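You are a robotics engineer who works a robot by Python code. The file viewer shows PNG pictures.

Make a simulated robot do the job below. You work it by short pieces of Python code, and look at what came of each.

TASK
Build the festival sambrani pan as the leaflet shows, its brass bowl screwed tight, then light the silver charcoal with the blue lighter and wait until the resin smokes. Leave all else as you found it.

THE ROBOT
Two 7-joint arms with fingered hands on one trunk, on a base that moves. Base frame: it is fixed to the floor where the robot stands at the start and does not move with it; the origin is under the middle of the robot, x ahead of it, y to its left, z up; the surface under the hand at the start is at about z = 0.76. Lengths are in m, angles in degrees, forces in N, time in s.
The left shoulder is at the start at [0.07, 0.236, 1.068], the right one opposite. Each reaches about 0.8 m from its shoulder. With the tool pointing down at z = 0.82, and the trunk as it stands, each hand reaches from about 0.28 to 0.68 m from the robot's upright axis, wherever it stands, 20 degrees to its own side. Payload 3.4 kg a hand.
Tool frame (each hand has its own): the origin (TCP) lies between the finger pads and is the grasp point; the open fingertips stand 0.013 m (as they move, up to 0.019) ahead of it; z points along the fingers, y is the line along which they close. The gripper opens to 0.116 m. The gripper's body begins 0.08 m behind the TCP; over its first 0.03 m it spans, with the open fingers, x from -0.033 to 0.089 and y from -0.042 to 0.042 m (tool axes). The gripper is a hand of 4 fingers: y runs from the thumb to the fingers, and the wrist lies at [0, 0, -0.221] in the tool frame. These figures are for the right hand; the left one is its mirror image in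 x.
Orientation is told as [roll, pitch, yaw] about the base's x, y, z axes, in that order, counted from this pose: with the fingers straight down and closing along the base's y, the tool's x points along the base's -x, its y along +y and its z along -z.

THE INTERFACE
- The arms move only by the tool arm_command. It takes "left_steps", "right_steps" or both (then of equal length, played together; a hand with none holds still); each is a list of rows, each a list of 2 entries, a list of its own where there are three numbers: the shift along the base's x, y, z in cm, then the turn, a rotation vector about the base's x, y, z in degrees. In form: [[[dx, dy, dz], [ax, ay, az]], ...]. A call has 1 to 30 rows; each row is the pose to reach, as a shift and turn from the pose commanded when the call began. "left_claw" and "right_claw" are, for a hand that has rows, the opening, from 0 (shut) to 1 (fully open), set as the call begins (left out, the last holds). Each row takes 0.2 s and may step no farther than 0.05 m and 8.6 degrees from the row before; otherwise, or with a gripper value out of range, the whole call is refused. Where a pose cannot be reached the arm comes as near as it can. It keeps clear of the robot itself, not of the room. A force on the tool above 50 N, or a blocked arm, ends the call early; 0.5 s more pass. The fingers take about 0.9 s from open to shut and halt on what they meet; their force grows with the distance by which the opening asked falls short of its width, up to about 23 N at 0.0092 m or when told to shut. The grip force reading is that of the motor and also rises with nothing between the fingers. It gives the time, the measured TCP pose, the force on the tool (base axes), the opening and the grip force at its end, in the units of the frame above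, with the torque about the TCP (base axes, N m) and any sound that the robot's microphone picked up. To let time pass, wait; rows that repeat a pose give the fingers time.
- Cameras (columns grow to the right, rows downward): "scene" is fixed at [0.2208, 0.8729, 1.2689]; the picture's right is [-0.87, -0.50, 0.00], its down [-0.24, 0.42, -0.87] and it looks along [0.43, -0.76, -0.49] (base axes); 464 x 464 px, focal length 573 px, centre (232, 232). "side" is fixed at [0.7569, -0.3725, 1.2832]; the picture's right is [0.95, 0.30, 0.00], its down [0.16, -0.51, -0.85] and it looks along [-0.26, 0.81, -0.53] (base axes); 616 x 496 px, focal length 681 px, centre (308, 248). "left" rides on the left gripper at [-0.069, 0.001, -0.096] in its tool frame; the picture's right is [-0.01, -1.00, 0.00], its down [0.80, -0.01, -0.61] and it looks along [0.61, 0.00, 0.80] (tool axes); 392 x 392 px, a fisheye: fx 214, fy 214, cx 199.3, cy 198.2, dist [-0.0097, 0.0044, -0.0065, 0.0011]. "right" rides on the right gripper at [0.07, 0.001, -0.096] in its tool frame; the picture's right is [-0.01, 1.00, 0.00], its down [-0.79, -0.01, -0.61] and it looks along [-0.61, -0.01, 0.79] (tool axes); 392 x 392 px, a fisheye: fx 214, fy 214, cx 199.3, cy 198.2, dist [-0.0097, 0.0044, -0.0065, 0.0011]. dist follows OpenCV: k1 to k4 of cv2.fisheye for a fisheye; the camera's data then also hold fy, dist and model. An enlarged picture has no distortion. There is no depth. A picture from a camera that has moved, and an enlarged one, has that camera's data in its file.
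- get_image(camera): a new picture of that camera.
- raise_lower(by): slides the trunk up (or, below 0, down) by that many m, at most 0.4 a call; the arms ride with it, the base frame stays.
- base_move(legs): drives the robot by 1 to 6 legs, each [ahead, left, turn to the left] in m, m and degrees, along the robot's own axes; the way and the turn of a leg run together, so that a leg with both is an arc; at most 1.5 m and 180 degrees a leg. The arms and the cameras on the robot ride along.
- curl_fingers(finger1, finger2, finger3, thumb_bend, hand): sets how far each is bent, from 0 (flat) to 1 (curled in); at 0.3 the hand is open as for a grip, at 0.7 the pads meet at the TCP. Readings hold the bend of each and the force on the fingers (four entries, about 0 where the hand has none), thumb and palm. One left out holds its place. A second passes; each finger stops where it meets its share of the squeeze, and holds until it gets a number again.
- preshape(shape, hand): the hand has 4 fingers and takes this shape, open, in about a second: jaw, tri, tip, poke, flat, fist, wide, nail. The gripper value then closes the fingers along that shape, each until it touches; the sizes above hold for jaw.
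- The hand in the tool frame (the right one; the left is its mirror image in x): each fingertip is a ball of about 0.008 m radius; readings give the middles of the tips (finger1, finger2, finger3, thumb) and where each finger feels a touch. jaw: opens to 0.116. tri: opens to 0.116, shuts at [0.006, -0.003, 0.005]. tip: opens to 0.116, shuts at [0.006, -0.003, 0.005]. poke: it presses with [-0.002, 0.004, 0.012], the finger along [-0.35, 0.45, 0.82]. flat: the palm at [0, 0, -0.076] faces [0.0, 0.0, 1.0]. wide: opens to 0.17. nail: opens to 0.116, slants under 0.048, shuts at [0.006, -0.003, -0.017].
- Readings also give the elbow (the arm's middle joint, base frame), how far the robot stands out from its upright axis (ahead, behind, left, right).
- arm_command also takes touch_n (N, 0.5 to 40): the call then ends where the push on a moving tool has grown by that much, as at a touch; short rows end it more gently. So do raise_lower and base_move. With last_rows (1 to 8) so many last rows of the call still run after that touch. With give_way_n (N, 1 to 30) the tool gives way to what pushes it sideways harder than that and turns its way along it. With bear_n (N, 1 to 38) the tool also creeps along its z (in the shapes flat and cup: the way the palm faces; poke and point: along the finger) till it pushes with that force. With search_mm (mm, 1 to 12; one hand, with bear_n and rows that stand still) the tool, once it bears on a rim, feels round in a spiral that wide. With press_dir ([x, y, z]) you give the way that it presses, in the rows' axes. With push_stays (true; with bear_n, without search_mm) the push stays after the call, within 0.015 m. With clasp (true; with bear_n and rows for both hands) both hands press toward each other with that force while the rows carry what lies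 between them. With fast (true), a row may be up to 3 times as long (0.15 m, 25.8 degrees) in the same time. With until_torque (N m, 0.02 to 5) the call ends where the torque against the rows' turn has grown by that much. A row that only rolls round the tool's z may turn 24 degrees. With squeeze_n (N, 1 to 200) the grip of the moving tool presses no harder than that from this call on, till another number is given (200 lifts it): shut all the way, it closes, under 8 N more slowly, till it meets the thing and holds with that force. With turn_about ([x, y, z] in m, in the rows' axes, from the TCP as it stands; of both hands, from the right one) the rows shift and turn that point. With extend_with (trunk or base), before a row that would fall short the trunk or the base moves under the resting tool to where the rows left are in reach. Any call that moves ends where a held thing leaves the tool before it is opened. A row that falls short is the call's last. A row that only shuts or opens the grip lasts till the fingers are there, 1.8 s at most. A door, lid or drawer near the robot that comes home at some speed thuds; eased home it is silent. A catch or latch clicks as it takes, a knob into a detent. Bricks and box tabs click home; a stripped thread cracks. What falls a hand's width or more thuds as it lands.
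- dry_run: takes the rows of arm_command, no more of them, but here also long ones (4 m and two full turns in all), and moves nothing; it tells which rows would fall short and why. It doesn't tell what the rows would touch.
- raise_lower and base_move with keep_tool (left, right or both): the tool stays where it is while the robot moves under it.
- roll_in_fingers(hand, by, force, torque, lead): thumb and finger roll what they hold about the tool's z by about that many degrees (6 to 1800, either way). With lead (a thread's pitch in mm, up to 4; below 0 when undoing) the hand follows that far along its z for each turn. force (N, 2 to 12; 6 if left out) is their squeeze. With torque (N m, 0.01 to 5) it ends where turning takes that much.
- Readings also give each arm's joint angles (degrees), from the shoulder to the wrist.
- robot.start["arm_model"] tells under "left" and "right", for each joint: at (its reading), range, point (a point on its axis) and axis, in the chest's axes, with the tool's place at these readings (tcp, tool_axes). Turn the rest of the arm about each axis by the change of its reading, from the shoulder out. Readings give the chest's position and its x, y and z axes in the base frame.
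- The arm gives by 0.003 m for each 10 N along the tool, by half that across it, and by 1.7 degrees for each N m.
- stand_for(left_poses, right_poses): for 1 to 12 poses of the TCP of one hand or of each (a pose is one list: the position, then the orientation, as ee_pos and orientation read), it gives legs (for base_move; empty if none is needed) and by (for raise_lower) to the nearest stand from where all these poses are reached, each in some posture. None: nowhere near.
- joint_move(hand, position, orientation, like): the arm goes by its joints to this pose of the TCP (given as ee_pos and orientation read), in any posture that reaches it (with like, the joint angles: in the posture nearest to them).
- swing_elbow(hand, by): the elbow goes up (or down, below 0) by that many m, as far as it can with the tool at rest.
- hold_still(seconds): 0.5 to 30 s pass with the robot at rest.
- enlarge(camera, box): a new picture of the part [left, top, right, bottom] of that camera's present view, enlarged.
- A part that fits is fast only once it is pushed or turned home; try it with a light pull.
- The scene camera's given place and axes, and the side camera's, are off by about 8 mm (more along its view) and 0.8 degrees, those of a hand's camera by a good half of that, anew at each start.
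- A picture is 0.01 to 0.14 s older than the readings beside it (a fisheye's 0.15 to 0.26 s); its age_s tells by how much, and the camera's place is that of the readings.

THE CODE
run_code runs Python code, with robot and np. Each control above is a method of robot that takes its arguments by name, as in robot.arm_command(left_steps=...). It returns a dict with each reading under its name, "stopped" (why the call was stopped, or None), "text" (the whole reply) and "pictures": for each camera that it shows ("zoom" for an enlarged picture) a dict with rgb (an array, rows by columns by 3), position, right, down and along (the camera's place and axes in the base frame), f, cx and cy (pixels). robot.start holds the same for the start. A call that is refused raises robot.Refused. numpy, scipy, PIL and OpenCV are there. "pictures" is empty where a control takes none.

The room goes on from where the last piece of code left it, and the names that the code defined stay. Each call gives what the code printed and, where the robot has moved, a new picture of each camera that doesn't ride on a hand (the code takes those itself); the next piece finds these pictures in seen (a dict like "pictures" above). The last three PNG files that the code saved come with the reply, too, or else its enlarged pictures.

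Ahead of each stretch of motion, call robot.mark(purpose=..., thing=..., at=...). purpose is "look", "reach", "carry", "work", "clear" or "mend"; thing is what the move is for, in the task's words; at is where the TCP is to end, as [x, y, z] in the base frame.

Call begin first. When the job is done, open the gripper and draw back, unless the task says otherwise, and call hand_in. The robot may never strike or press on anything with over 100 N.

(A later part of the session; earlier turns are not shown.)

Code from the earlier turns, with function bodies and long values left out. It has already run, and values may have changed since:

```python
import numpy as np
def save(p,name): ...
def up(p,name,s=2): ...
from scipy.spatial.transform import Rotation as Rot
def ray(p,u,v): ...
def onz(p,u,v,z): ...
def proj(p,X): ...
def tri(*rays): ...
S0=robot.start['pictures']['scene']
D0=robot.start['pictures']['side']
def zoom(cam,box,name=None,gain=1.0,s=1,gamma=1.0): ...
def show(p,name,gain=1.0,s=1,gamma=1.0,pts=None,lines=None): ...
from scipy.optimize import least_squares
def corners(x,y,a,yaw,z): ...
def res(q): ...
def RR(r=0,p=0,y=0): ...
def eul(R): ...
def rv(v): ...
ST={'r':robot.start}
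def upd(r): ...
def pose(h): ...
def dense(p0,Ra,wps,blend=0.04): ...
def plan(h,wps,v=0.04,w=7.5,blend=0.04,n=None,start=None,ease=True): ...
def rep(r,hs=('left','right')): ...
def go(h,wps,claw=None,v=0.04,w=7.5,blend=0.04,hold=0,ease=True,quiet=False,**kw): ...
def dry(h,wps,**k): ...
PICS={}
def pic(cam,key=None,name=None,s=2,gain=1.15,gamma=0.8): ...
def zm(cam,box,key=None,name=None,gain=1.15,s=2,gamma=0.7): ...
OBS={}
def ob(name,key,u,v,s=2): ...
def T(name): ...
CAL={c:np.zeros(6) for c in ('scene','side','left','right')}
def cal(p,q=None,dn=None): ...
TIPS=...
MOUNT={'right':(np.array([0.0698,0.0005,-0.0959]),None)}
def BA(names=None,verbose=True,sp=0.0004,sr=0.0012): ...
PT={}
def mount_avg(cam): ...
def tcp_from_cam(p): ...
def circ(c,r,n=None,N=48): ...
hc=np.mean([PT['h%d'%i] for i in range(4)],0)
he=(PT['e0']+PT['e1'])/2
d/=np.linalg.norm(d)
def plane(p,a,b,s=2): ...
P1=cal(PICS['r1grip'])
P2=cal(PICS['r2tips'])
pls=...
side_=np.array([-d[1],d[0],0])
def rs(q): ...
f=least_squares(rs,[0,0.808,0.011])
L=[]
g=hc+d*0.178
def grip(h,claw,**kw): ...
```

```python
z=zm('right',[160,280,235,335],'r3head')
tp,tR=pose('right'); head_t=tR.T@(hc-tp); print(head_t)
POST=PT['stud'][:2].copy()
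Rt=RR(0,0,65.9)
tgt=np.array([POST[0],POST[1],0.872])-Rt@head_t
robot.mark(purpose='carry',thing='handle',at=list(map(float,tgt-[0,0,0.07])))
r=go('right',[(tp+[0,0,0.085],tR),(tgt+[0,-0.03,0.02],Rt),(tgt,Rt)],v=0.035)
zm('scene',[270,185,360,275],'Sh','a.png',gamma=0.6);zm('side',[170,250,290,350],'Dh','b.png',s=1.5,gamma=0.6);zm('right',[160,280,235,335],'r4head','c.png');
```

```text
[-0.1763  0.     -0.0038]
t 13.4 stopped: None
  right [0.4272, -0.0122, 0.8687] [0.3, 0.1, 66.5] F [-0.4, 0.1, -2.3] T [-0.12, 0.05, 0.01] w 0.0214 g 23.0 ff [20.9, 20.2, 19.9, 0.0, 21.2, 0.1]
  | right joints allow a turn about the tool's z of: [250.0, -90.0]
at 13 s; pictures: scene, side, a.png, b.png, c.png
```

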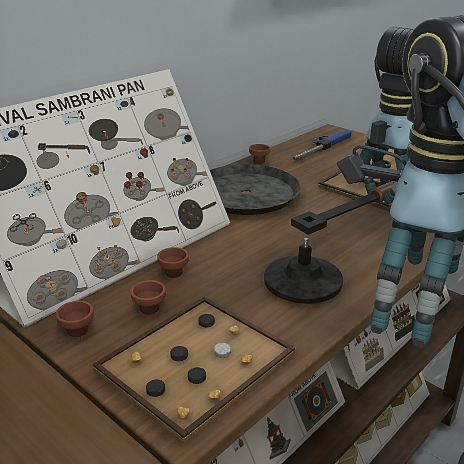

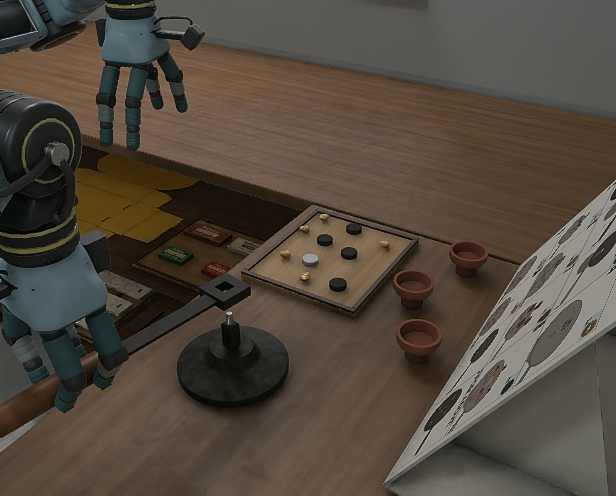

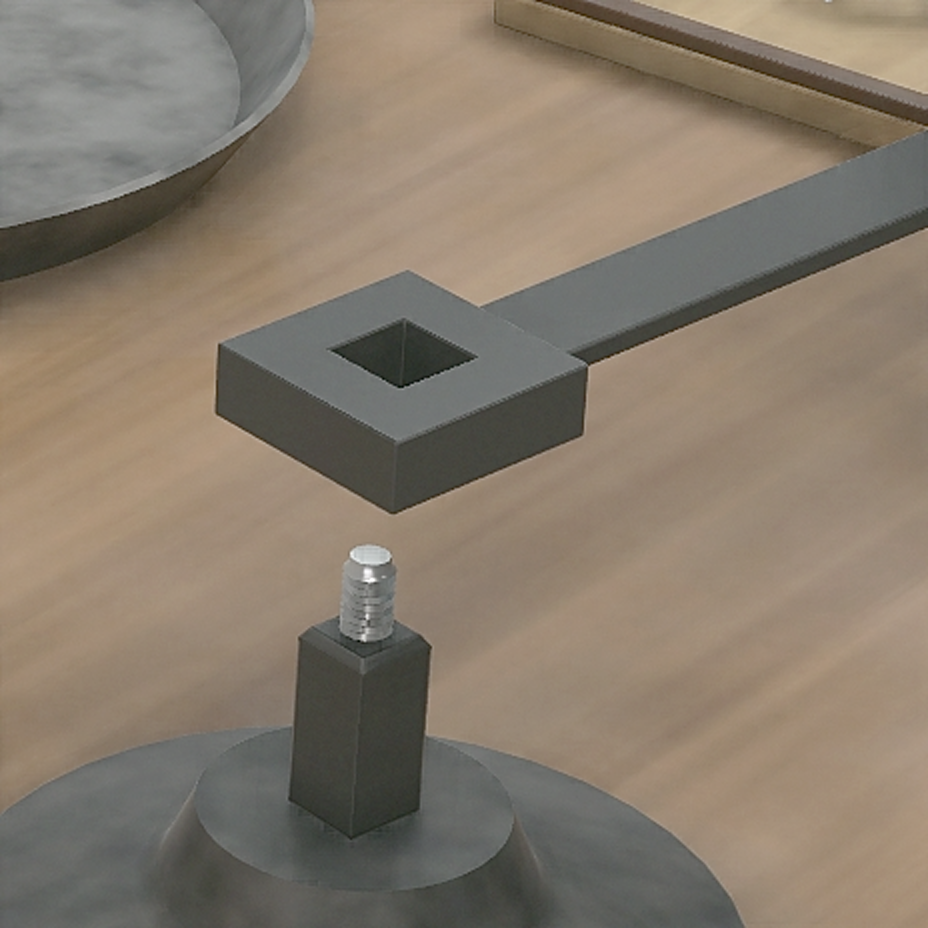

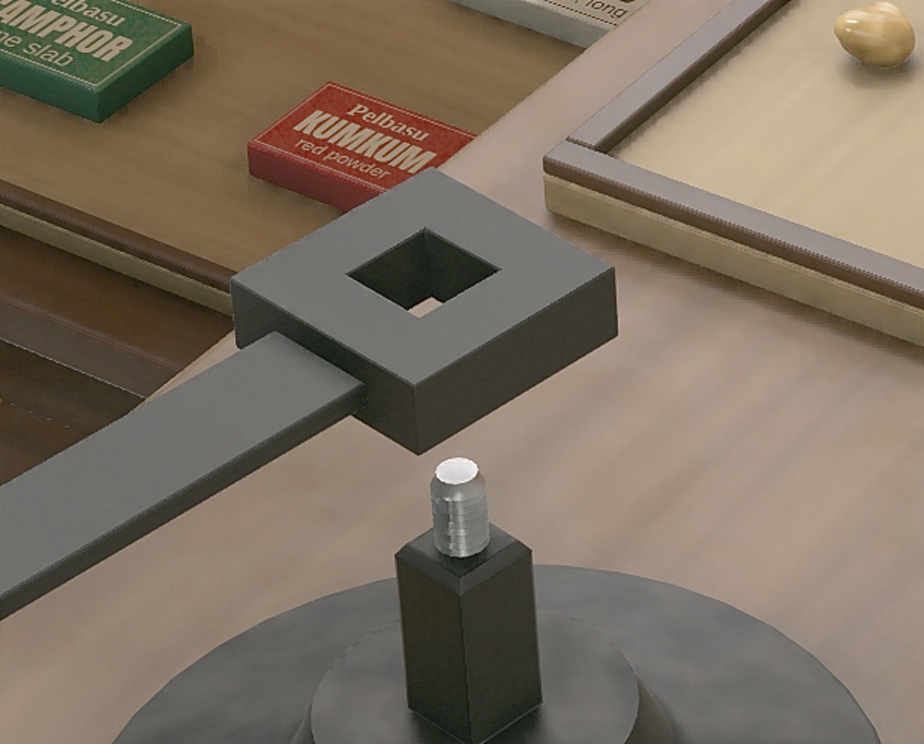

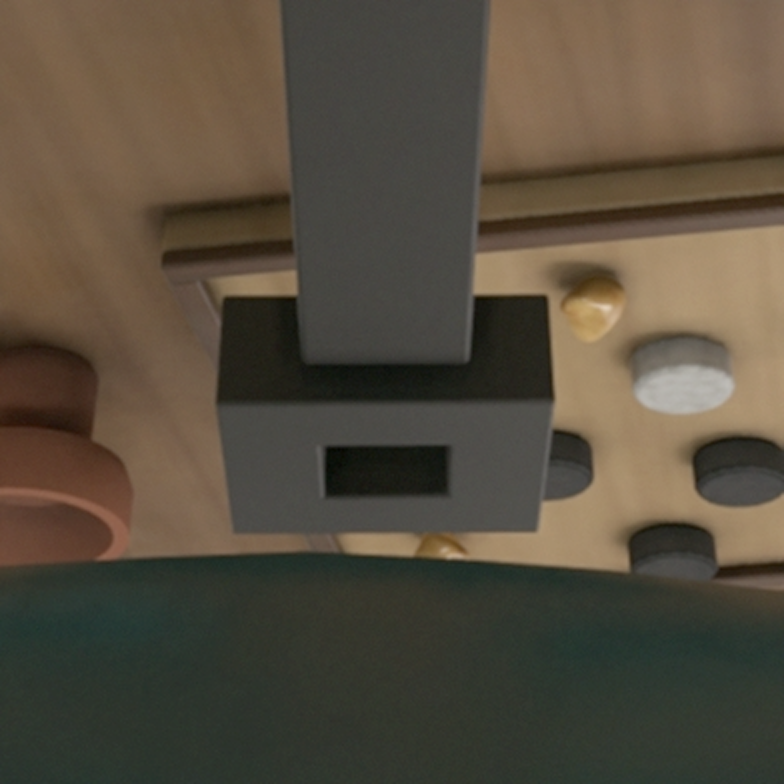

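```python
for n,a,b,c in [('g0',(218,344),(615,268),(233,533)),('g1',(398,442),(431,168),(538,532)),('g2',(588,365),(231,278),(554,400)),('g3',(408,270),(414,386),(217,402))]:
    ob(n,'Sh',*a);ob(n,'Dh',*b,1.5);ob(n,'r4head',*c)
ob('stud','Sh',370,554);ob('stud','Dh',457,470.5,1.5)
zm('scene',[190,290,300,400],'St1','a.png');zm('side',[235,200,375,320],'Dt1','b.png',s=1.5)
zm('right',[150,225,245,320],'r4st','c.png')
print(mount_avg('right'));BA()
G=np.array([PT['g%d'%i] for i in range(4)]);print(G,G.mean(0),PT['stud'])
def yawsq(G):
    a=[np.degrees(np.arctan2(*(G[(i+1)%4]-G[i])[1::-1])) for i in range(4)]
    return [((x+45)%90)-45 for x in a]
print(yawsq(G),np.linalg.norm(G-np.roll(G,1,0),axis=1))
print('post yaw',[np.degrees(np.arctan2(*(PT['post0%d'%l]-PT['post2%d'%l])[1::-1]))-45 for l in (0,1)])
```

```text
(5, array([0.001 , 0.0005, 0.0012]))
cost 27.74122578295904 212
scene [ 3.3 -8.9  1.4] [-0.21  0.05  0.03]
side [-0.4 -1.1 -0.8] [-0.28 -0.21  0.12]
left [ 0. -0. -0.] [0. 0. 0.]
right [1.7 2.1 3.6] [ 0.17  0.28 -0.3 ]
('stud', 'r0', array([1.6, 5.1]))
pose dev max [0.0003 0.0003 0.0006 0.0008 0.0009 0.0012]
[[0.5219 0.1575 0.8711]
 [0.4876 0.1721 0.8713]
 [0.4724 0.1379 0.872 ]
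 [0.5065 0.1232 0.8719]] [0.4971 0.1477 0.8716] [0.4997 0.1478 0.8371]
[np.float64(-22.964888518824296), np.float64(-23.934577614697275), np.float64(-23.26163845130363), np.float64(-24.21355686550288)] [0.0376 0.0373 0.0374 0.0371]
post yaw [np.float64(-24.32416848276386), np.float64(-23.440103346607874)]
at 13 s; pictures: a.png, b.png, c.png
```

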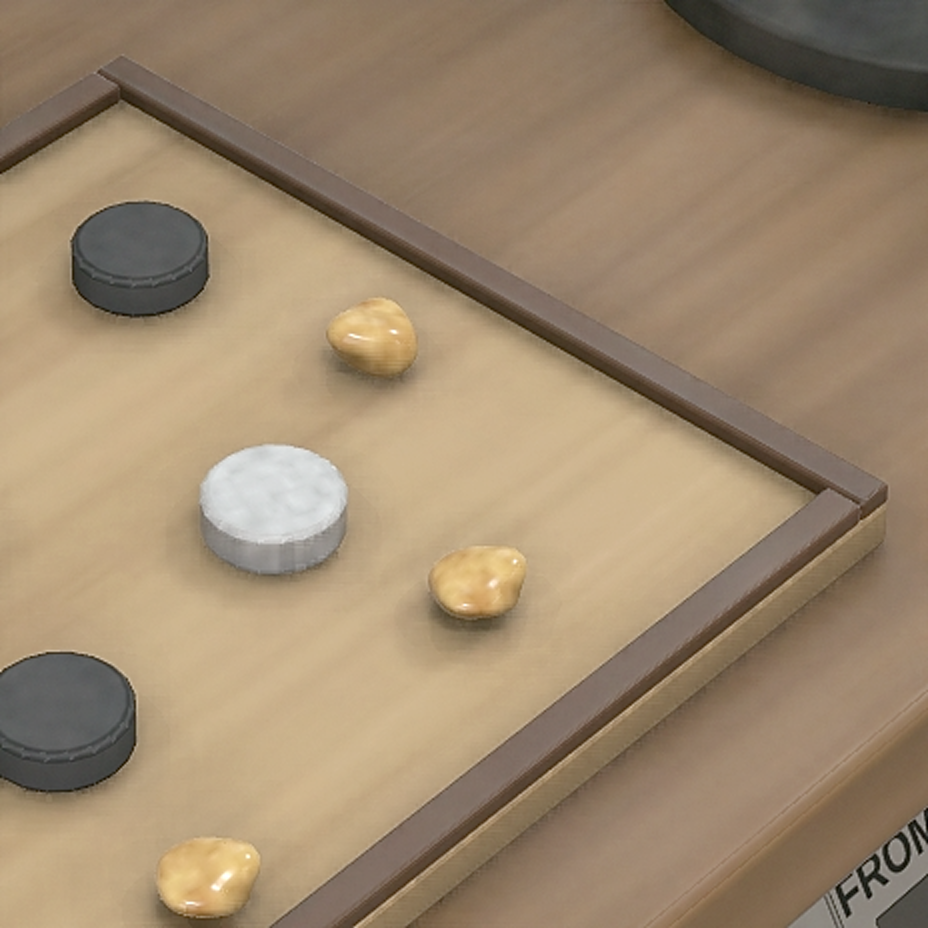

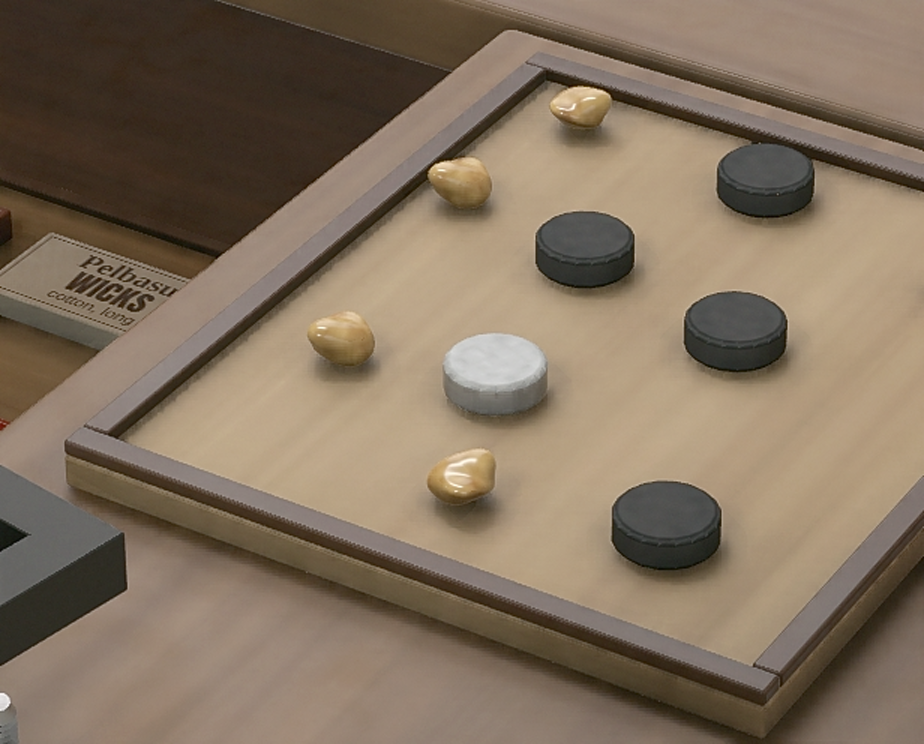

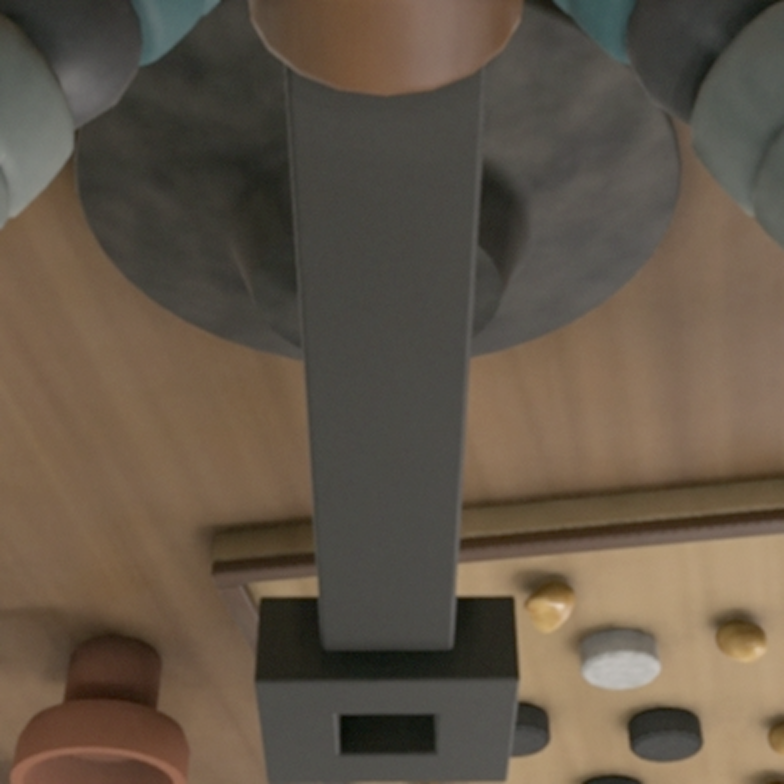

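```python
OBS['stud']=[o for o in OBS['stud'] if o[0]!='r0']
ob('t1fr','St1',121,55);ob('t1fr','Dt1',767,691,1.5);ob('t1fr','r4head',163,265);ob('t1fr','r4st',213,573)
ob('t1nr','St1',888,485);ob('t1nr','Dt1',65,440,1.5);ob('t1nr','Dh',543,157,1.5)
ob('silver','St1',274,493);ob('silver','Dt1',495,365,1.5);ob('silver','r4head',683,388);ob('silver','r4st',621,667)
ob('k1','St1',140,241);ob('k1','Dt1',666,511,1.5)
ob('k3','Dt1',585,239,1.5);ob('k3','r4st',666,741);ob('k3','r4head',742,481)
BA()
for n in ('t1fr','t1nr','t2near','t2fl','t2fr','silver','k1','k3','stud','post00','post01','panhole'): print(n,PT[n])
G=np.array([PT['g%d'%i] for i in range(4)]);print(G,G.mean(0),yawsq(G))
pc=(PT['post01']+PT['post21'])/2;print(pc,(PT['post00']+PT['post20'])/2)
```

```text
cost 18.696246475230858 242
scene [-3.3 -3.4  1.5] [0.05 0.25 0.16]
side [ 2.1 -2.2  1.5] [-0.28 -0.14  0.24]
left [ 0. -0. -0.] [-0.  0. -0.]
right [1.6 1.8 3.4] [ 0.07  0.25 -0.39]
pose dev max [0.0003 0.0004 0.0003 0.0012 0.0008 0.0009]
t1fr [0.608  0.2788 0.7697]
t1nr [0.4421 0.3182 0.7701]
t2near [ 0.3234 -0.1323  0.7692]
t2fl [ 0.6171 -0.1967  0.7703]
t2fr [ 0.5402 -0.5468  0.7722]
silver [0.5231 0.3701 0.7731]
k1 [0.5742 0.3268 0.7736]
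k3 [0.527  0.4267 0.7723]
stud [0.5017 0.152  0.8365]
post00 [0.5107 0.1555 0.7928]
post01 [0.5108 0.1556 0.8213]
panhole [ 0.7372 -0.0954  0.7608]
[[0.5241 0.1615 0.8706]
 [0.4894 0.1767 0.8706]
 [0.4741 0.1423 0.871 ]
 [0.5086 0.127  0.8711]] [0.499  0.1518 0.8708] [np.float64(-23.665219867552622), np.float64(-23.96466520953321), np.float64(-23.987548054655587), np.float64(-24.12908759392768)]
[0.5016 0.152  0.8214] [0.5014 0.152  0.7928]
at 13 s; pictures: none, as the robot has not moved
```

```python
POST=np.array([0.5016,0.152])
tp,tR=pose('right');dxy=POST-G.mean(0)[:2]
r=go('right',[(tp+[dxy[0],dxy[1],-0.012],tR),(tp+[dxy[0],dxy[1],-0.067],tR)],v=0.008,blend=0.005,touch_n=2.5)
zm('scene',[270,205,360,295],'Sh2','a.png',gamma=0.6);zm('side',[150,290,290,400],'Dh2','b.png',s=1.5,gamma=0.6);
```

```text
t 17.4 stopped: None
  right [0.43, -0.0134, 0.8025] [0.2, 0.0, 66.5] F [-0.1, 0.6, -2.3] T [0.04, 0.0, -0.02] w 0.0215 g 23.0 ff [21.6, 21.7, 21.0, 0.1, 21.8, 0.0]
  | right joints allow a turn about the tool's z of: [260.0, -90.0]
at 17 s; pictures: scene, side, a.png, b.png
```

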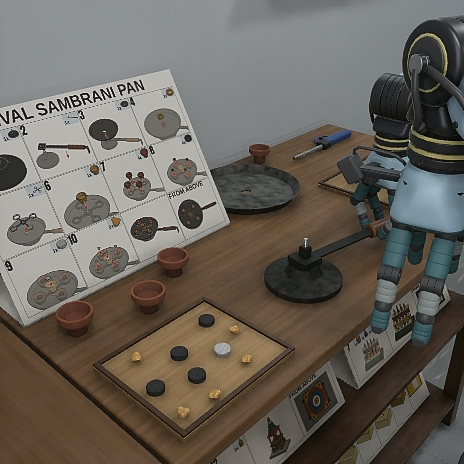

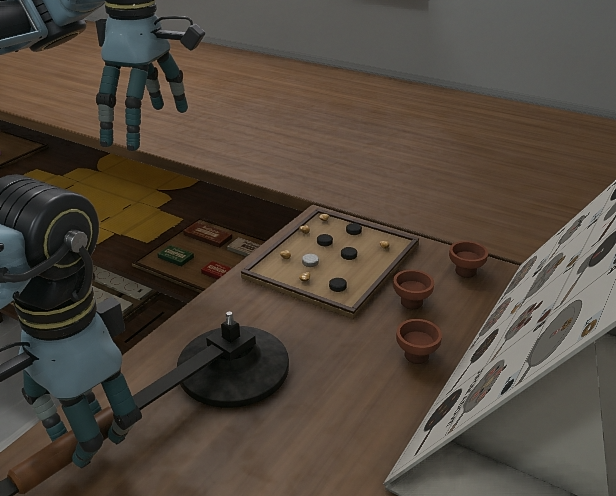

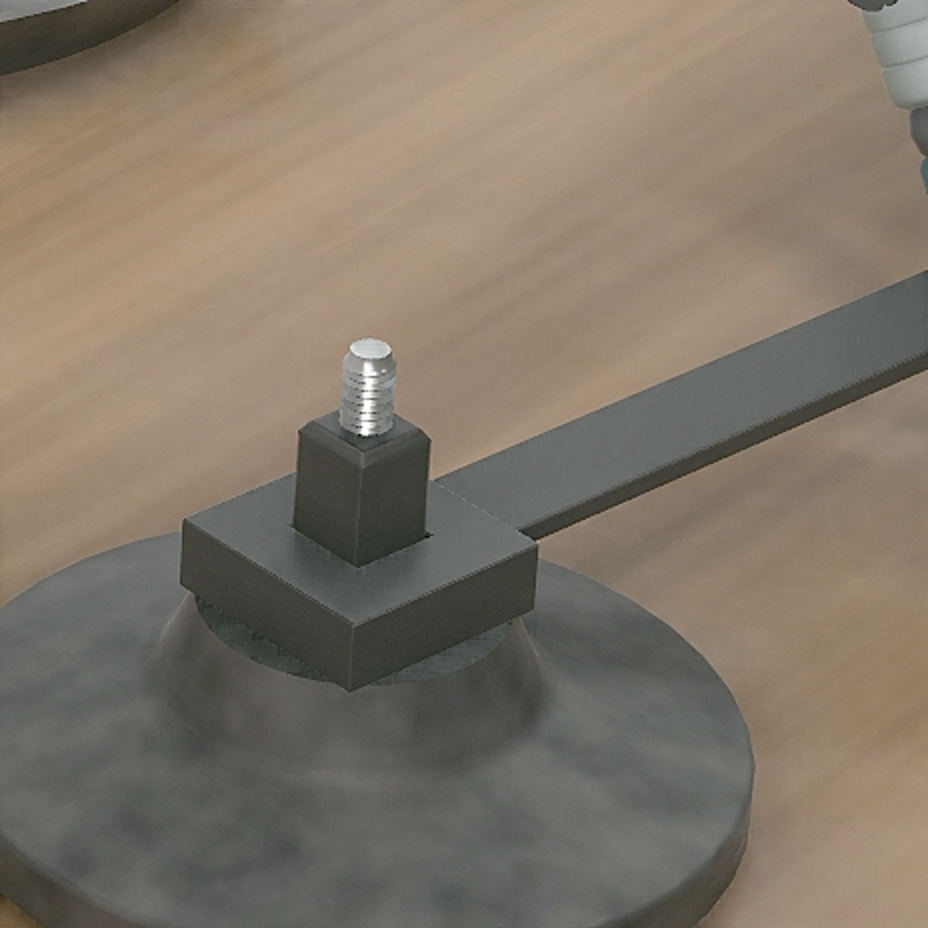

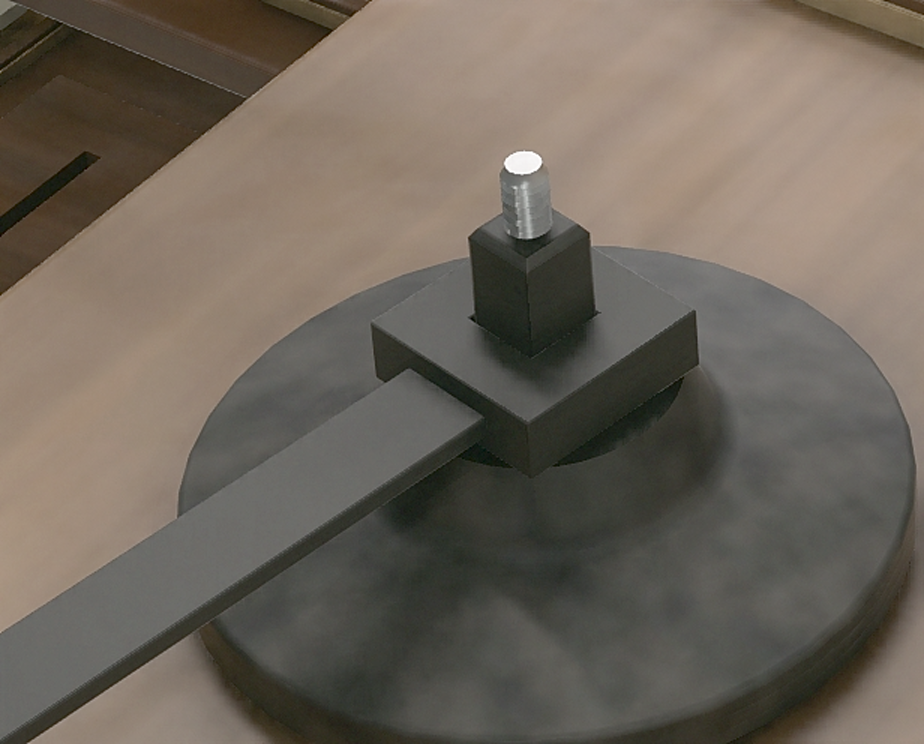

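```python
def C(k): return cal(PICS[k])
# pan rim fit
rimS=[(122,382),(245,346),(440,332),(640,352),(800,412),(870,470),(890,525),(850,605),(720,672),(560,704),(420,711),(250,694)]
rimR=[(148,293),(185,222),(280,178),(395,168),(520,183),(610,232),(644,298),(620,358),(520,412),(380,428),(250,403),(172,350)]
def rs(q):
    r=[]
    for k,P_ in (('Span',rimS),('r1pan',rimR)):
        for u,v in P_:
            X=onz(C(k),u/2,v/2,q[2]);r.append(np.hypot(X[0]-q[0],X[1]-q[1])-q[3])
    return r
f=least_squares(rs,[0.737,-0.095,0.785,0.115]);print('rim',f.x,np.abs(f.fun).max())
print('floor r',[np.linalg.norm(onz(C('Span'),u/2,v/2,0.762)[:2]-f.x[:2]).round(4) for u,v in [(420,409),(700,452),(830,580),(200,435)]])
print('bottom r',[np.linalg.norm(onz(C('Span'),u/2,v/2,0.759)[:2]-f.x[:2]).round(4) for u,v in [(440,757),(680,723),(275,745)]])
print('hole',onz(C('Span'),390/2,566/2,0.762),onz(C('Span'),474/2,565/2,0.762))
print('leaf corner',PT['leafr'],'back',onz(C('r1pan'),421/2,447/2,0.76))
print('cupD',tri(ray(C('Span'),546/2,191/2),ray(C('r2cross'),258/2,177/2)), onz(C('Span'),546/2,191/2,0.791))
print('estop',tri(ray(C('l0'),521/2,241/2),ray(C('r0'),443/2,10/2),ray(C('r1'),639/2,169/2)))
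print('led',tri(ray(C('l0'),628/2,252/2),ray(C('r0'),295/2,17/2),ray(C('r1'),544/2,89/2)))
pl2=pic('left','l1','a.png',gain=1.4,gamma=0.6)
zm('scene',[200,280,464,464],None,'b.png',gain=1.3,gamma=0.6);
```

```text
rim [ 0.7382 -0.0958  0.777   0.1134] 0.0022156467071175745
floor r [np.float64(0.0954), np.float64(0.0983), np.float64(0.0993), np.float64(0.0978)]
bottom r [np.float64(0.1012), np.float64(0.1013), np.float64(0.1024)]
hole [ 0.7452 -0.0879  0.762 ] [ 0.7273 -0.0987  0.762 ]
leaf corner [0.6969 0.0438 0.7631] back [ 0.8884 -0.0011  0.76  ]
cupD (array([ 0.7926, -0.2646,  0.7934]), [0.0005, 0.0005]) [ 0.7961 -0.2715  0.791 ]
estop (array([0.1345, 0.1236, 0.2344]), [0.0058, 0.0029, 0.0043])
led (array([ 0.1369, -0.1224,  0.2369]), [0.0066, 0.0031, 0.0054])
at 17 s; pictures: a.png, b.png
```

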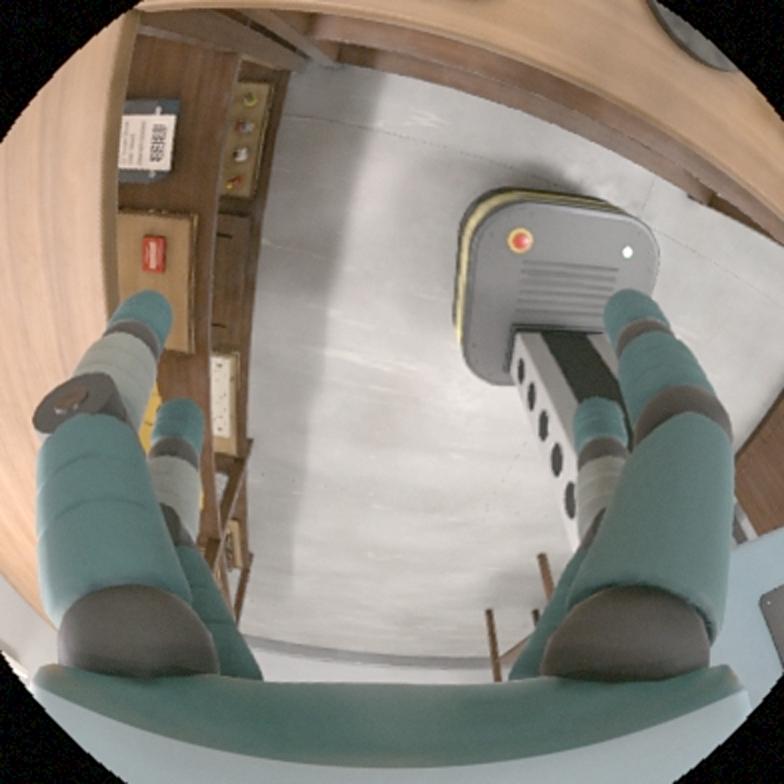

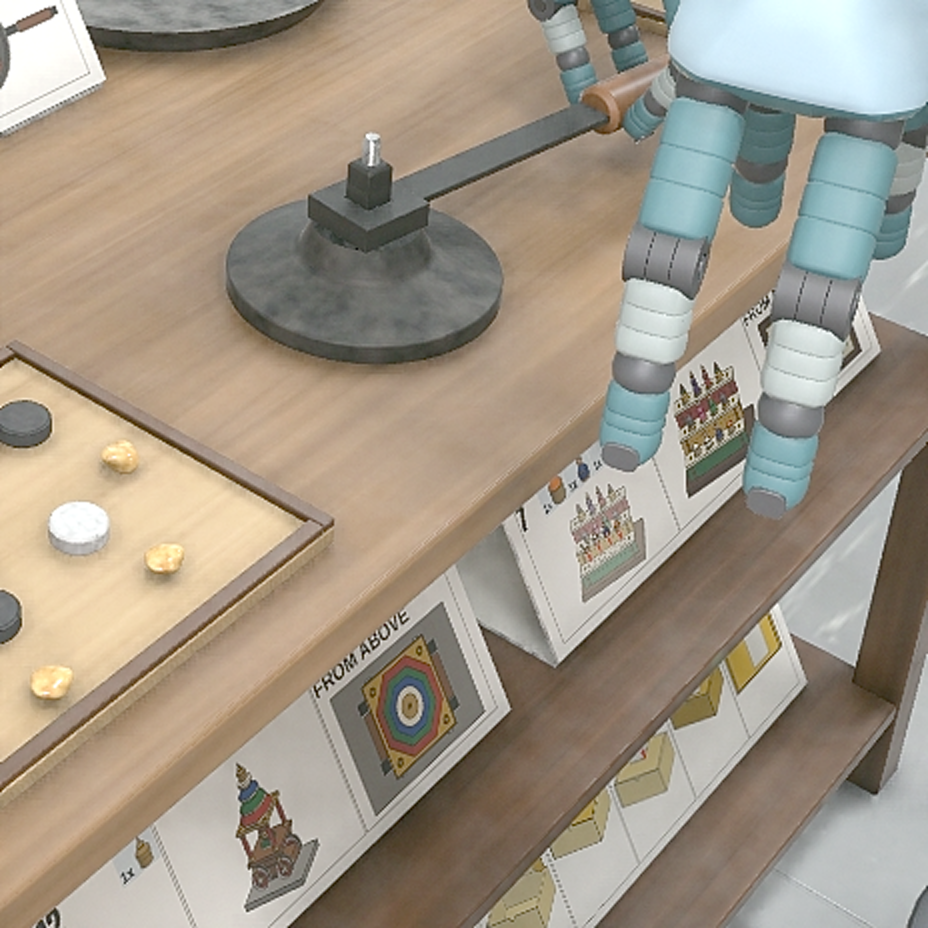

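```python
U=np.array([np.cos(np.radians(-12.6)),np.sin(np.radians(-12.6)),0]);V=np.array([-U[1],U[0],0])
print('tray dir',np.degrees(np.arctan2(*(PT['t2fl']-PT['t2near'])[1::-1])),np.degrees(np.arctan2(*(PT['t1fr']-PT['t1nr'])[1::-1])))
for z in (0.235,0.15):
    print(z,[onz(C('l1'),u/2,v/2,z)[:2].round(3) for u,v in [(505,188),(560,195),(620,207),(650,228),(660,255),(470,203),(455,240),(453,300),(465,360),(500,384)]])
print('table edge u',[ (onz(C('r0'),u/2,v/2,0.76)@U).round(3) for u,v in [(150,106),(400,125),(620,202)]])
print('shelf in l1 (floor side edge)',[[ (onz(C('l1'),u/2,v/2,z)@U).round(3) for u,v in [(340,65),(520,112),(690,200)]] for z in (0.0,0.1,0.15,0.2)])
Sc=cal(S0)
print('leg foot',onz(Sc,200+878/928*264,240+ 795/928*264 -0,0.0)@U)
print('left table edge v',[ (onz(cal(D0),u,v,0.76)@V).round(3) for u,v in [(100,143),(300,205)]])
def rimpose(h,c,ang,lean,rad,z,flip=False):
    # tool z down the wall, leaning outward; y radial
    e=np.array([np.cos(np.radians(ang)),np.sin(np.radians(ang)),0]);l=np.radians(lean)
    zt=-(np.array([0,0,1.])*np.cos(l)+e*np.sin(l)); yt=(e*np.cos(l)-np.array([0,0,1.])*np.sin(l))*(-1 if flip else 1)
    R=np.array([np.cross(yt,zt),yt,zt]).T
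    return np.array([c[0],c[1],z])+e*rad,R
PAN=np.array([0.738,-0.0958])
def P6(p,R): return [float(x) for x in p]+[float(x) for x in eul(R)]
for fl in (False,True):
  for fr in (False,True):
    L=[P6(*rimpose('left',c,135,28,0.112,z,fl)) for c,z in ((PAN,0.779),(POST,0.87),(POST,0.82))]
    Rr=[P6(*rimpose('right',c,-112,28,0.112,z,fr)) for c,z in ((PAN,0.779),(POST,0.87),(POST,0.82))]
    r=robot.stand_for(left_poses=L,right_poses=Rr);print(fl,fr,np.round(L[0],2),np.round(Rr[0],2),r['text'])
```

```text
tray dir -12.377064687932757 -13.374612963046086
0.235 [array([0.245, 0.168]), array([0.243, 0.056]), array([ 0.237, -0.081]), array([ 0.204, -0.165]), array([ 0.147, -0.208]), array([0.21 , 0.233]), array([0.133, 0.257]), array([0.003, 0.253]), array([-0.144,  0.214]), array([-0.21 ,  0.123])]
0.15 [array([0.231, 0.147]), array([0.229, 0.023]), array([ 0.223, -0.128]), array([ 0.187, -0.221]), array([ 0.124, -0.269]), array([0.193, 0.218]), array([0.109, 0.245]), array([-0.035,  0.24 ]), array([-0.198,  0.198]), array([-0.271,  0.097])]
table edge u [np.float64(0.327), np.float64(0.326), np.float64(0.33)]
shelf in l1 (floor side edge) [[np.float64(0.383), np.float64(0.376), np.float64(0.353)], [np.float64(0.373), np.float64(0.366), np.float64(0.346)], [np.float64(0.368), np.float64(0.362), np.float64(0.342)], [np.float64(0.363), np.float64(0.357), np.float64(0.339)]]
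leg foot 0.2875244811720463
left table edge v [np.float64(0.639), np.float64(0.619)]
False False [  0.66  -0.02   0.78 -28.     0.    45.  ] [  0.7   -0.2    0.78 -28.     0.   158.  ] legs: [[0.075, 0.0, 0.0], [0.0, 0.0, 15.0]]
by: -0.1
False True [  0.66  -0.02   0.78 -28.     0.    45.  ] [  0.7   -0.2    0.78  28.     0.   -22.  ] legs: [[0.075, 0.0, 0.0], [0.0, 0.0, 15.0]]
by: -0.1
True False [   0.66   -0.02    0.78   28.      0.   -135.  ] [  0.7   -0.2    0.78 -28.     0.   158.  ] legs: [[0.075, 0.0, 0.0], [0.0, 0.0, 15.0]]
by: -0.1
True True [   0.66   -0.02    0.78   28.      0.   -135.  ] [  0.7   -0.2    0.78  28.     0.   -22.  ] legs: [[0.075, 0.0, 0.0], [0.0, 0.0, 15.0]]
by: -0.1
at 17 s; pictures: scene, side
```

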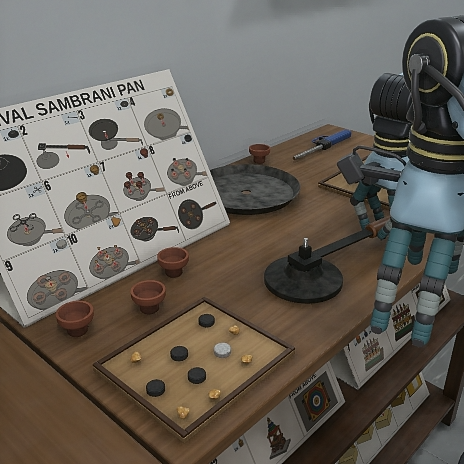

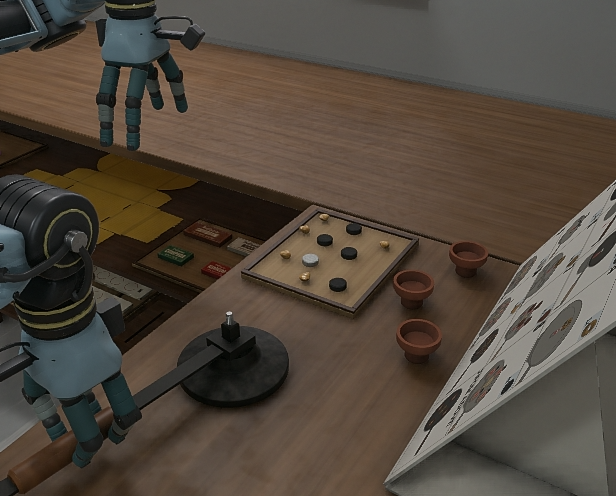

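```python
AM=robot.start['arm_model']
def fk(h,q,full=False):
    m=AM[h];R=np.eye(3);t=np.zeros(3);ax=[];pt=[]
    for i in range(7):
        a=np.array(m['axis'][i]);a=a/np.linalg.norm(a);p=np.array(m['point'][i])
        ax.append(R@a);pt.append(R@p+t)
        Ri=Rot.from_rotvec(a*np.radians(q[i]-m['at'][i])).as_matrix()
        t=t+R@(p-Ri@p);R=R@Ri
    P=R@np.array(m['tcp'])+t;Rt=R@np.array(m['tool_axes']).T
    return (P,Rt,np.array(ax),np.array(pt)) if full else (P,Rt)
def ik(h,P,R,q0,iters=80):
    q=np.array(q0,float);lo,hi=np.array(AM[h]['range']).T;mid=(lo+hi)/2
    for it in range(iters):
        p,Rc,ax,pt=fk(h,q,True)
        e=np.r_[P-p,0.25*Rot.from_matrix(R@Rc.T).as_rotvec()]
        if np.linalg.norm(e)<2e-4 and it>6: break
        J=np.vstack([np.cross(ax,p-pt).T,0.25*ax.T])
        act=np.ones(7)
        for _ in range(3):
            Ja=J*act;Ji=Ja.T@np.linalg.inv(Ja@Ja.T+1e-4*np.eye(6))
            dq=Ji@e
            if it<iters-15: dq+=(np.diag(act)-Ji@Ja)@(-0.1*((q-mid)/(hi-mid))**5)
            dq=np.degrees(dq);bad=((q>=hi)&(dq>0))|((q<=lo)&(dq<0))
            if not bad.any(): break
            act[bad]=0
        dq*=min(1,15/max(np.abs(dq).max(),1e-9));q=np.clip(q+dq,lo,hi)
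    p,Rc=fk(h,q);return q,np.linalg.norm(P-p),np.degrees(Rot.from_matrix(R@Rc.T).magnitude())
def chest(stand):
    x,y,hd,z=stand;Rz=rv([0,0,hd]);return np.array([x,y,z])+Rz@np.array([0.004,0.002,0]),Rz
def ikw(h,P,R,stand,q0):
    c,Rz=chest(stand);return ik(h,Rz.T@(np.array(P)-c),Rz.T@R,q0)
def track(h,poses,stand,q0=None,pr=True):
    q=np.array(ST['r'][h+'_joint angles'] if q0 is None else q0);out=[]
    for P,R in poses:
        q,ep,er=ikw(h,P,R,stand,q);out.append((q,ep,er))
        if pr:
            c,Rz=chest(stand);el=c+Rz@fk(h,q,True)[3][3]
            print('   ',h,np.round(P,3),q.round(0),'err %.4f %.1f'%(ep,er),'elbow',el.round(2))
    return out
r=ST['r'];print(r['chest position'],r['robot x, y, heading'],r['right_joint angles'])
c=np.array(r['chest position']);A=np.array(r['chest axes']).T;p,R=fk('right',r['right_joint angles']);print(c+A@p,r['right_ee_pos'])
for stand in [(0.06,0,0,1.0),(0.07,-0.02,-12.6,1.0),(0.07,0.0,-5,0.98)]:
    print(stand)
    track('left',[rimpose('left',c_,138,28,0.112,z,False) for c_,z in ((PAN,0.779),((0.58,-0.07),0.85),(POST,0.87),(POST,0.82))],stand)
    track('right',[rimpose('right',c_,-112,28,0.112,z,True) for c_,z in ((PAN,0.779),((0.58,-0.07),0.85),(POST,0.87),(POST,0.82))],stand)
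```

```text
[0.0033, 0.0017, 1.0636] [-0.0021, -0.0024, -0.1] [79.8, 20.2, -85.7, 97.9, 80.6, -91.9, -79.4]
[ 0.4288 -0.0136  0.8031] [0.43, -0.0134, 0.8025]
(0.06, 0, 0, 1.0)
    left [ 0.655 -0.021  0.779] [-66. 147.  53.  94. 123. -30. 172.] err 0.0748 15.0 elbow [0.36 0.37 1.08]
    left [0.497 0.005 0.85 ] [-34. 147.  36. 121. 143. -25. 172.] err 0.0431 15.7 elbow [0.28 0.37 1.19]
    left [0.418 0.227 0.87 ] [ 17. 134. -11. 144. 133. -36. 167.] err 0.0041 0.8 elbow [0.1  0.44 1.19]
    left [0.418 0.227 0.82 ] [  4. 138. -12. 144. 130. -24. 165.] err 0.0092 1.8 elbow [0.15 0.42 1.2 ]
    right [ 0.696 -0.2    0.779] [ 76.  36. -68.  60.  94. -77. -49.] err 0.0000 0.0 elbow [ 0.36 -0.38  0.95]
    right [ 0.538 -0.174  0.85 ] [ 75.  63. -64. 112.  98. -78. -21.] err 0.0000 0.0 elbow [ 0.28 -0.47  0.97]
    right [0.46  0.048 0.87 ] [ 85.  28. -73. 117.  83. -79.  20.] err 0.0000 0.0 elbow [ 0.39 -0.34  0.98]
    right [0.46  0.048 0.82 ] [ 80.  30. -78. 119.  76. -74.  20.] err 0.0000 0.0 elbow [ 0.38 -0.35  0.96]
(0.07, -0.02, -12.6, 1.0)
    left [ 0.655 -0.021  0.779] [-52. 147.  32.  97. 136. -26. 172.] err 0.0229 10.2 elbow [0.42 0.28 1.13]
    left [0.497 0.005 0.85 ] [-10. 147.  11. 136. 150. -19. 172.] err 0.0273 11.8 elbow [0.29 0.32 1.22]
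    left [0.418 0.227 0.87 ] [ 58. 136. -51. 144. 129. -57. 158.] err 0.0245 4.8 elbow [0.09 0.43 1.11]
    left [0.418 0.227 0.82 ] [ 47. 135. -58. 144. 126. -44. 152.] err 0.0299 6.1 elbow [0.12 0.43 1.13]
    right [ 0.696 -0.2    0.779] [ 81.   7. -69.  33.  92. -78. -59.] err 0.0000 0.0 elbow [ 0.35 -0.33  0.97]
    right [ 0.538 -0.174  0.85 ] [ 78.  39. -67. 101.  93. -80. -21.] err 0.0000 0.0 elbow [ 0.28 -0.46  0.96]
    right [0.46  0.048 0.87 ] [ 86.   8. -76. 104.  83. -77.  14.] err 0.0000 0.0 elbow [ 0.35 -0.34  0.99]
    right [0.46  0.048 0.82 ] [ 82.   9. -81. 105.  78. -72.  15.] err 0.0000 0.0 elbow [ 0.35 -0.34  0.97]
(0.07, 0.0, -5, 0.98)
    left [ 0.655 -0.021  0.779] [-66. 147.  54.  89. 125. -36. 172.] err 0.0403 14.3 elbow [0.4  0.34 1.06]
    left [0.497 0.005 0.85 ] [-21. 147.  27. 128. 149. -24. 172.] err 0.0373 14.3 elbow [0.28 0.36 1.19]
    left [0.418 0.227 0.87 ] [ 35. 131. -23. 144. 134. -49. 167.] err 0.0144 2.9 elbow [0.1  0.45 1.14]
    left [0.418 0.227 0.82 ] [ 24. 131. -26. 144. 129. -39. 164.] err 0.0225 4.6 elbow [0.13 0.45 1.15]
    right [ 0.696 -0.2    0.779] [ 79.  28. -69.  55.  94. -79. -50.] err 0.0000 0.0 elbow [ 0.36 -0.37  0.94]
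    right [ 0.538 -0.174  0.85 ] [ 78.  54. -64. 108.  98. -81. -20.] err 0.0000 0.0 elbow [ 0.28 -0.46  0.96]
    right [0.46  0.048 0.87 ] [ 88.  21. -73. 113.  86. -79.  19.] err 0.0000 0.0 elbow [ 0.38 -0.34  0.98]
    right [0.46  0.048 0.82 ] [ 84.  23. -78. 115.  80. -74.  19.] err 0.0000 0.0 elbow [ 0.37 -0.34  0.96]
at 17 s; pictures: none, as the robot has not moved
```

```python
qL0=[70,30,60,90,-90,-85,0]
def mirror(q): return [q[0],q[1],-q[2],q[3],-q[4],q[5],-q[6]]
for stand in [(0.06,0,0,1.02),(0.07,0.0,-5,1.02),(0.08,-0.02,-12.6,1.02)]:
    print(stand)
    track('left',[rimpose('left',c_,138,28,0.112,z,True) for c_,z in ((PAN,0.779),((0.58,-0.07),0.85),(POST,0.87),(POST,0.82))],stand)
    track('left',[((0.726,0.425,0.79),RR(0,0,180)),((0.69,0.235,0.79),RR(0,0,180)),((0.5,0.152,0.86),RR(0,0,180))],stand,qL0)
    track('right',[rimpose('right',PAN,-112,28,0.112,0.779,True),((0.793,-0.265,0.79),RR(0,-25,0)),((0.69,-0.45,0.775),RR(0,0,20)),((0.46,-0.5,0.78),RR(0,0,-20))],stand)
```

```text
(0.06, 0, 0, 1.02)
    left [ 0.655 -0.021  0.779] [-66. 147.  55. 103.  91. -31.  29.] err 0.0805 8.6 elbow [0.36 0.37 1.1 ]
    left [0.497 0.005 0.85 ] [-63. 147.  69. 122.  84. -54.  51.] err 0.0001 0.0 elbow [0.35 0.36 1.12]
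    left [0.418 0.227 0.87 ] [-16.  80.  30. 144.  93. -79.   9.] err 0.0068 1.4 elbow [0.15 0.51 0.98]
    left [0.418 0.227 0.82 ] [-17.  73.  20. 144.  81. -77.   5.] err 0.0096 1.9 elbow [0.14 0.5  0.94]
    left [0.726 0.425 0.79 ] [134. -14. 147.  84. -92. -42. 172.] err 0.1916 55.2 elbow [0.34 0.18 1.19]
    left [0.69  0.235 0.79 ] [122. -23. 147. 101. -76. -42. 172.] err 0.0788 34.2 elbow [0.36 0.14 1.14]
    left [0.5   0.152 0.86 ] [146. -23. 147. 132. -95. -61. 172.] err 0.1193 30.5 elbow [0.29 0.14 1.22]
    right [ 0.696 -0.2    0.779] [ 74.  36. -69.  59.  94. -75. -50.] err 0.0000 0.0 elbow [ 0.36 -0.37  0.97]
    right [ 0.793 -0.265  0.79 ] [ 83.  20. -78.  33.  73. -66. -76.] err 0.0000 0.0 elbow [ 0.4 -0.3  1. ]
    right [ 0.69  -0.45   0.775] [  87.   22.  -74.    2.   74.  -87. -130.] err 0.0167 1.2 elbow [ 0.4  -0.31  1.02]
    right [ 0.46 -0.5   0.78] [  85.   40.  -67.    2.   71. -104. -108.] err 0.0890 17.5 elbow [ 0.36 -0.39  1.01]
(0.07, 0.0, -5, 1.02)
    left [ 0.655 -0.021  0.779] [-66. 147.  54. 102.  90. -34.  33.] err 0.0457 5.3 elbow [0.4  0.34 1.1 ]
    left [0.497 0.005 0.85 ] [-49. 145.  56. 129.  87. -46.  57.] err 0.0000 0.0 elbow [0.36 0.35 1.16]
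    left [0.418 0.227 0.87 ] [-16.  65.  37. 144.  92. -94.   5.] err 0.0214 4.3 elbow [0.18 0.48 0.92]
    left [0.418 0.227 0.82 ] [-22.  57.  32. 144.  81. -91.  -2.] err 0.0245 4.9 elbow [0.15 0.47 0.89]
    left [0.726 0.425 0.79 ] [126. -13. 136.  87. -91. -48. 172.] err 0.1326 47.2 elbow [0.39 0.17 1.16]
    left [0.69  0.235 0.79 ] [126. -23. 147. 109. -74. -39. 172.] err 0.0698 31.5 elbow [0.38 0.12 1.15]
    left [0.5   0.152 0.86 ] [150. -23. 147. 139. -94. -55. 172.] err 0.1041 27.6 elbow [0.3  0.12 1.23]
    right [ 0.696 -0.2    0.779] [ 75.  28. -69.  54.  93. -76. -52.] err 0.0000 0.0 elbow [ 0.36 -0.37  0.97]
    right [ 0.793 -0.265  0.79 ] [ 84.   5. -72.  15.  69. -64. -85.] err 0.0001 0.0 elbow [ 0.39 -0.26  1.  ]
    right [ 0.69  -0.45   0.775] [  86.   20.  -71.    9.   71.  -88. -126.] err 0.0209 1.7 elbow [ 0.38 -0.33  1.01]
    right [ 0.46 -0.5   0.78] [  86.   33.  -66.    2.   68. -104. -106.] err 0.0860 17.0 elbow [ 0.35 -0.39  1.01]
(0.08, -0.02, -12.6, 1.02)
    left [ 0.655 -0.021  0.779] [-66. 142.  51. 103.  87. -40.  37.] err 0.0001 0.0 elbow [0.45 0.29 1.1 ]
    left [0.497 0.005 0.85 ] [-42. 129.  48. 141.  83. -51.  59.] err 0.0000 0.0 elbow [0.38 0.36 1.15]
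    left [0.418 0.227 0.87 ] [ -28.   48.   61.  144.   95. -108.   -5.] err 0.0321 6.4 elbow [0.19 0.42 0.87]
    left [0.418 0.227 0.82 ] [ -32.   37.   55.  144.   84. -104.  -16.] err 0.0347 7.1 elbow [0.15 0.4  0.84]
    left [0.726 0.425 0.79 ] [114.   1. 121.  88. -90. -54. 172.] err 0.0357 32.5 elbow [0.46 0.17 1.12]
    left [0.69  0.235 0.79 ] [132.  -9. 147. 114. -82. -31. 172.] err 0.0601 26.9 elbow [0.41 0.12 1.18]
    left [0.5   0.152 0.86 ] [151. -23. 147. 144. -90. -46. 172.] err 0.0793 23.2 elbow [0.32 0.07 1.23]
    right [ 0.696 -0.2    0.779] [ 78.  11. -70.  41.  92. -76. -56.] err 0.0000 0.0 elbow [ 0.36 -0.35  0.97]
    right [ 0.793 -0.265  0.79 ] [ 85.  -8. -80.  10.  77. -61. -85.] err 0.0186 1.1 elbow [ 0.37 -0.26  1.  ]
    right [ 0.69  -0.45   0.775] [  87.    6.  -78.    2.   77.  -86. -126.] err 0.0344 2.3 elbow [ 0.37 -0.33  1.01]
    right [ 0.46 -0.5   0.78] [  86.   21.  -70.    2.   71. -104. -102.] err 0.0836 16.5 elbow [ 0.34 -0.4   1.01]
at 17 s; pictures: none, as the robot has not moved
```

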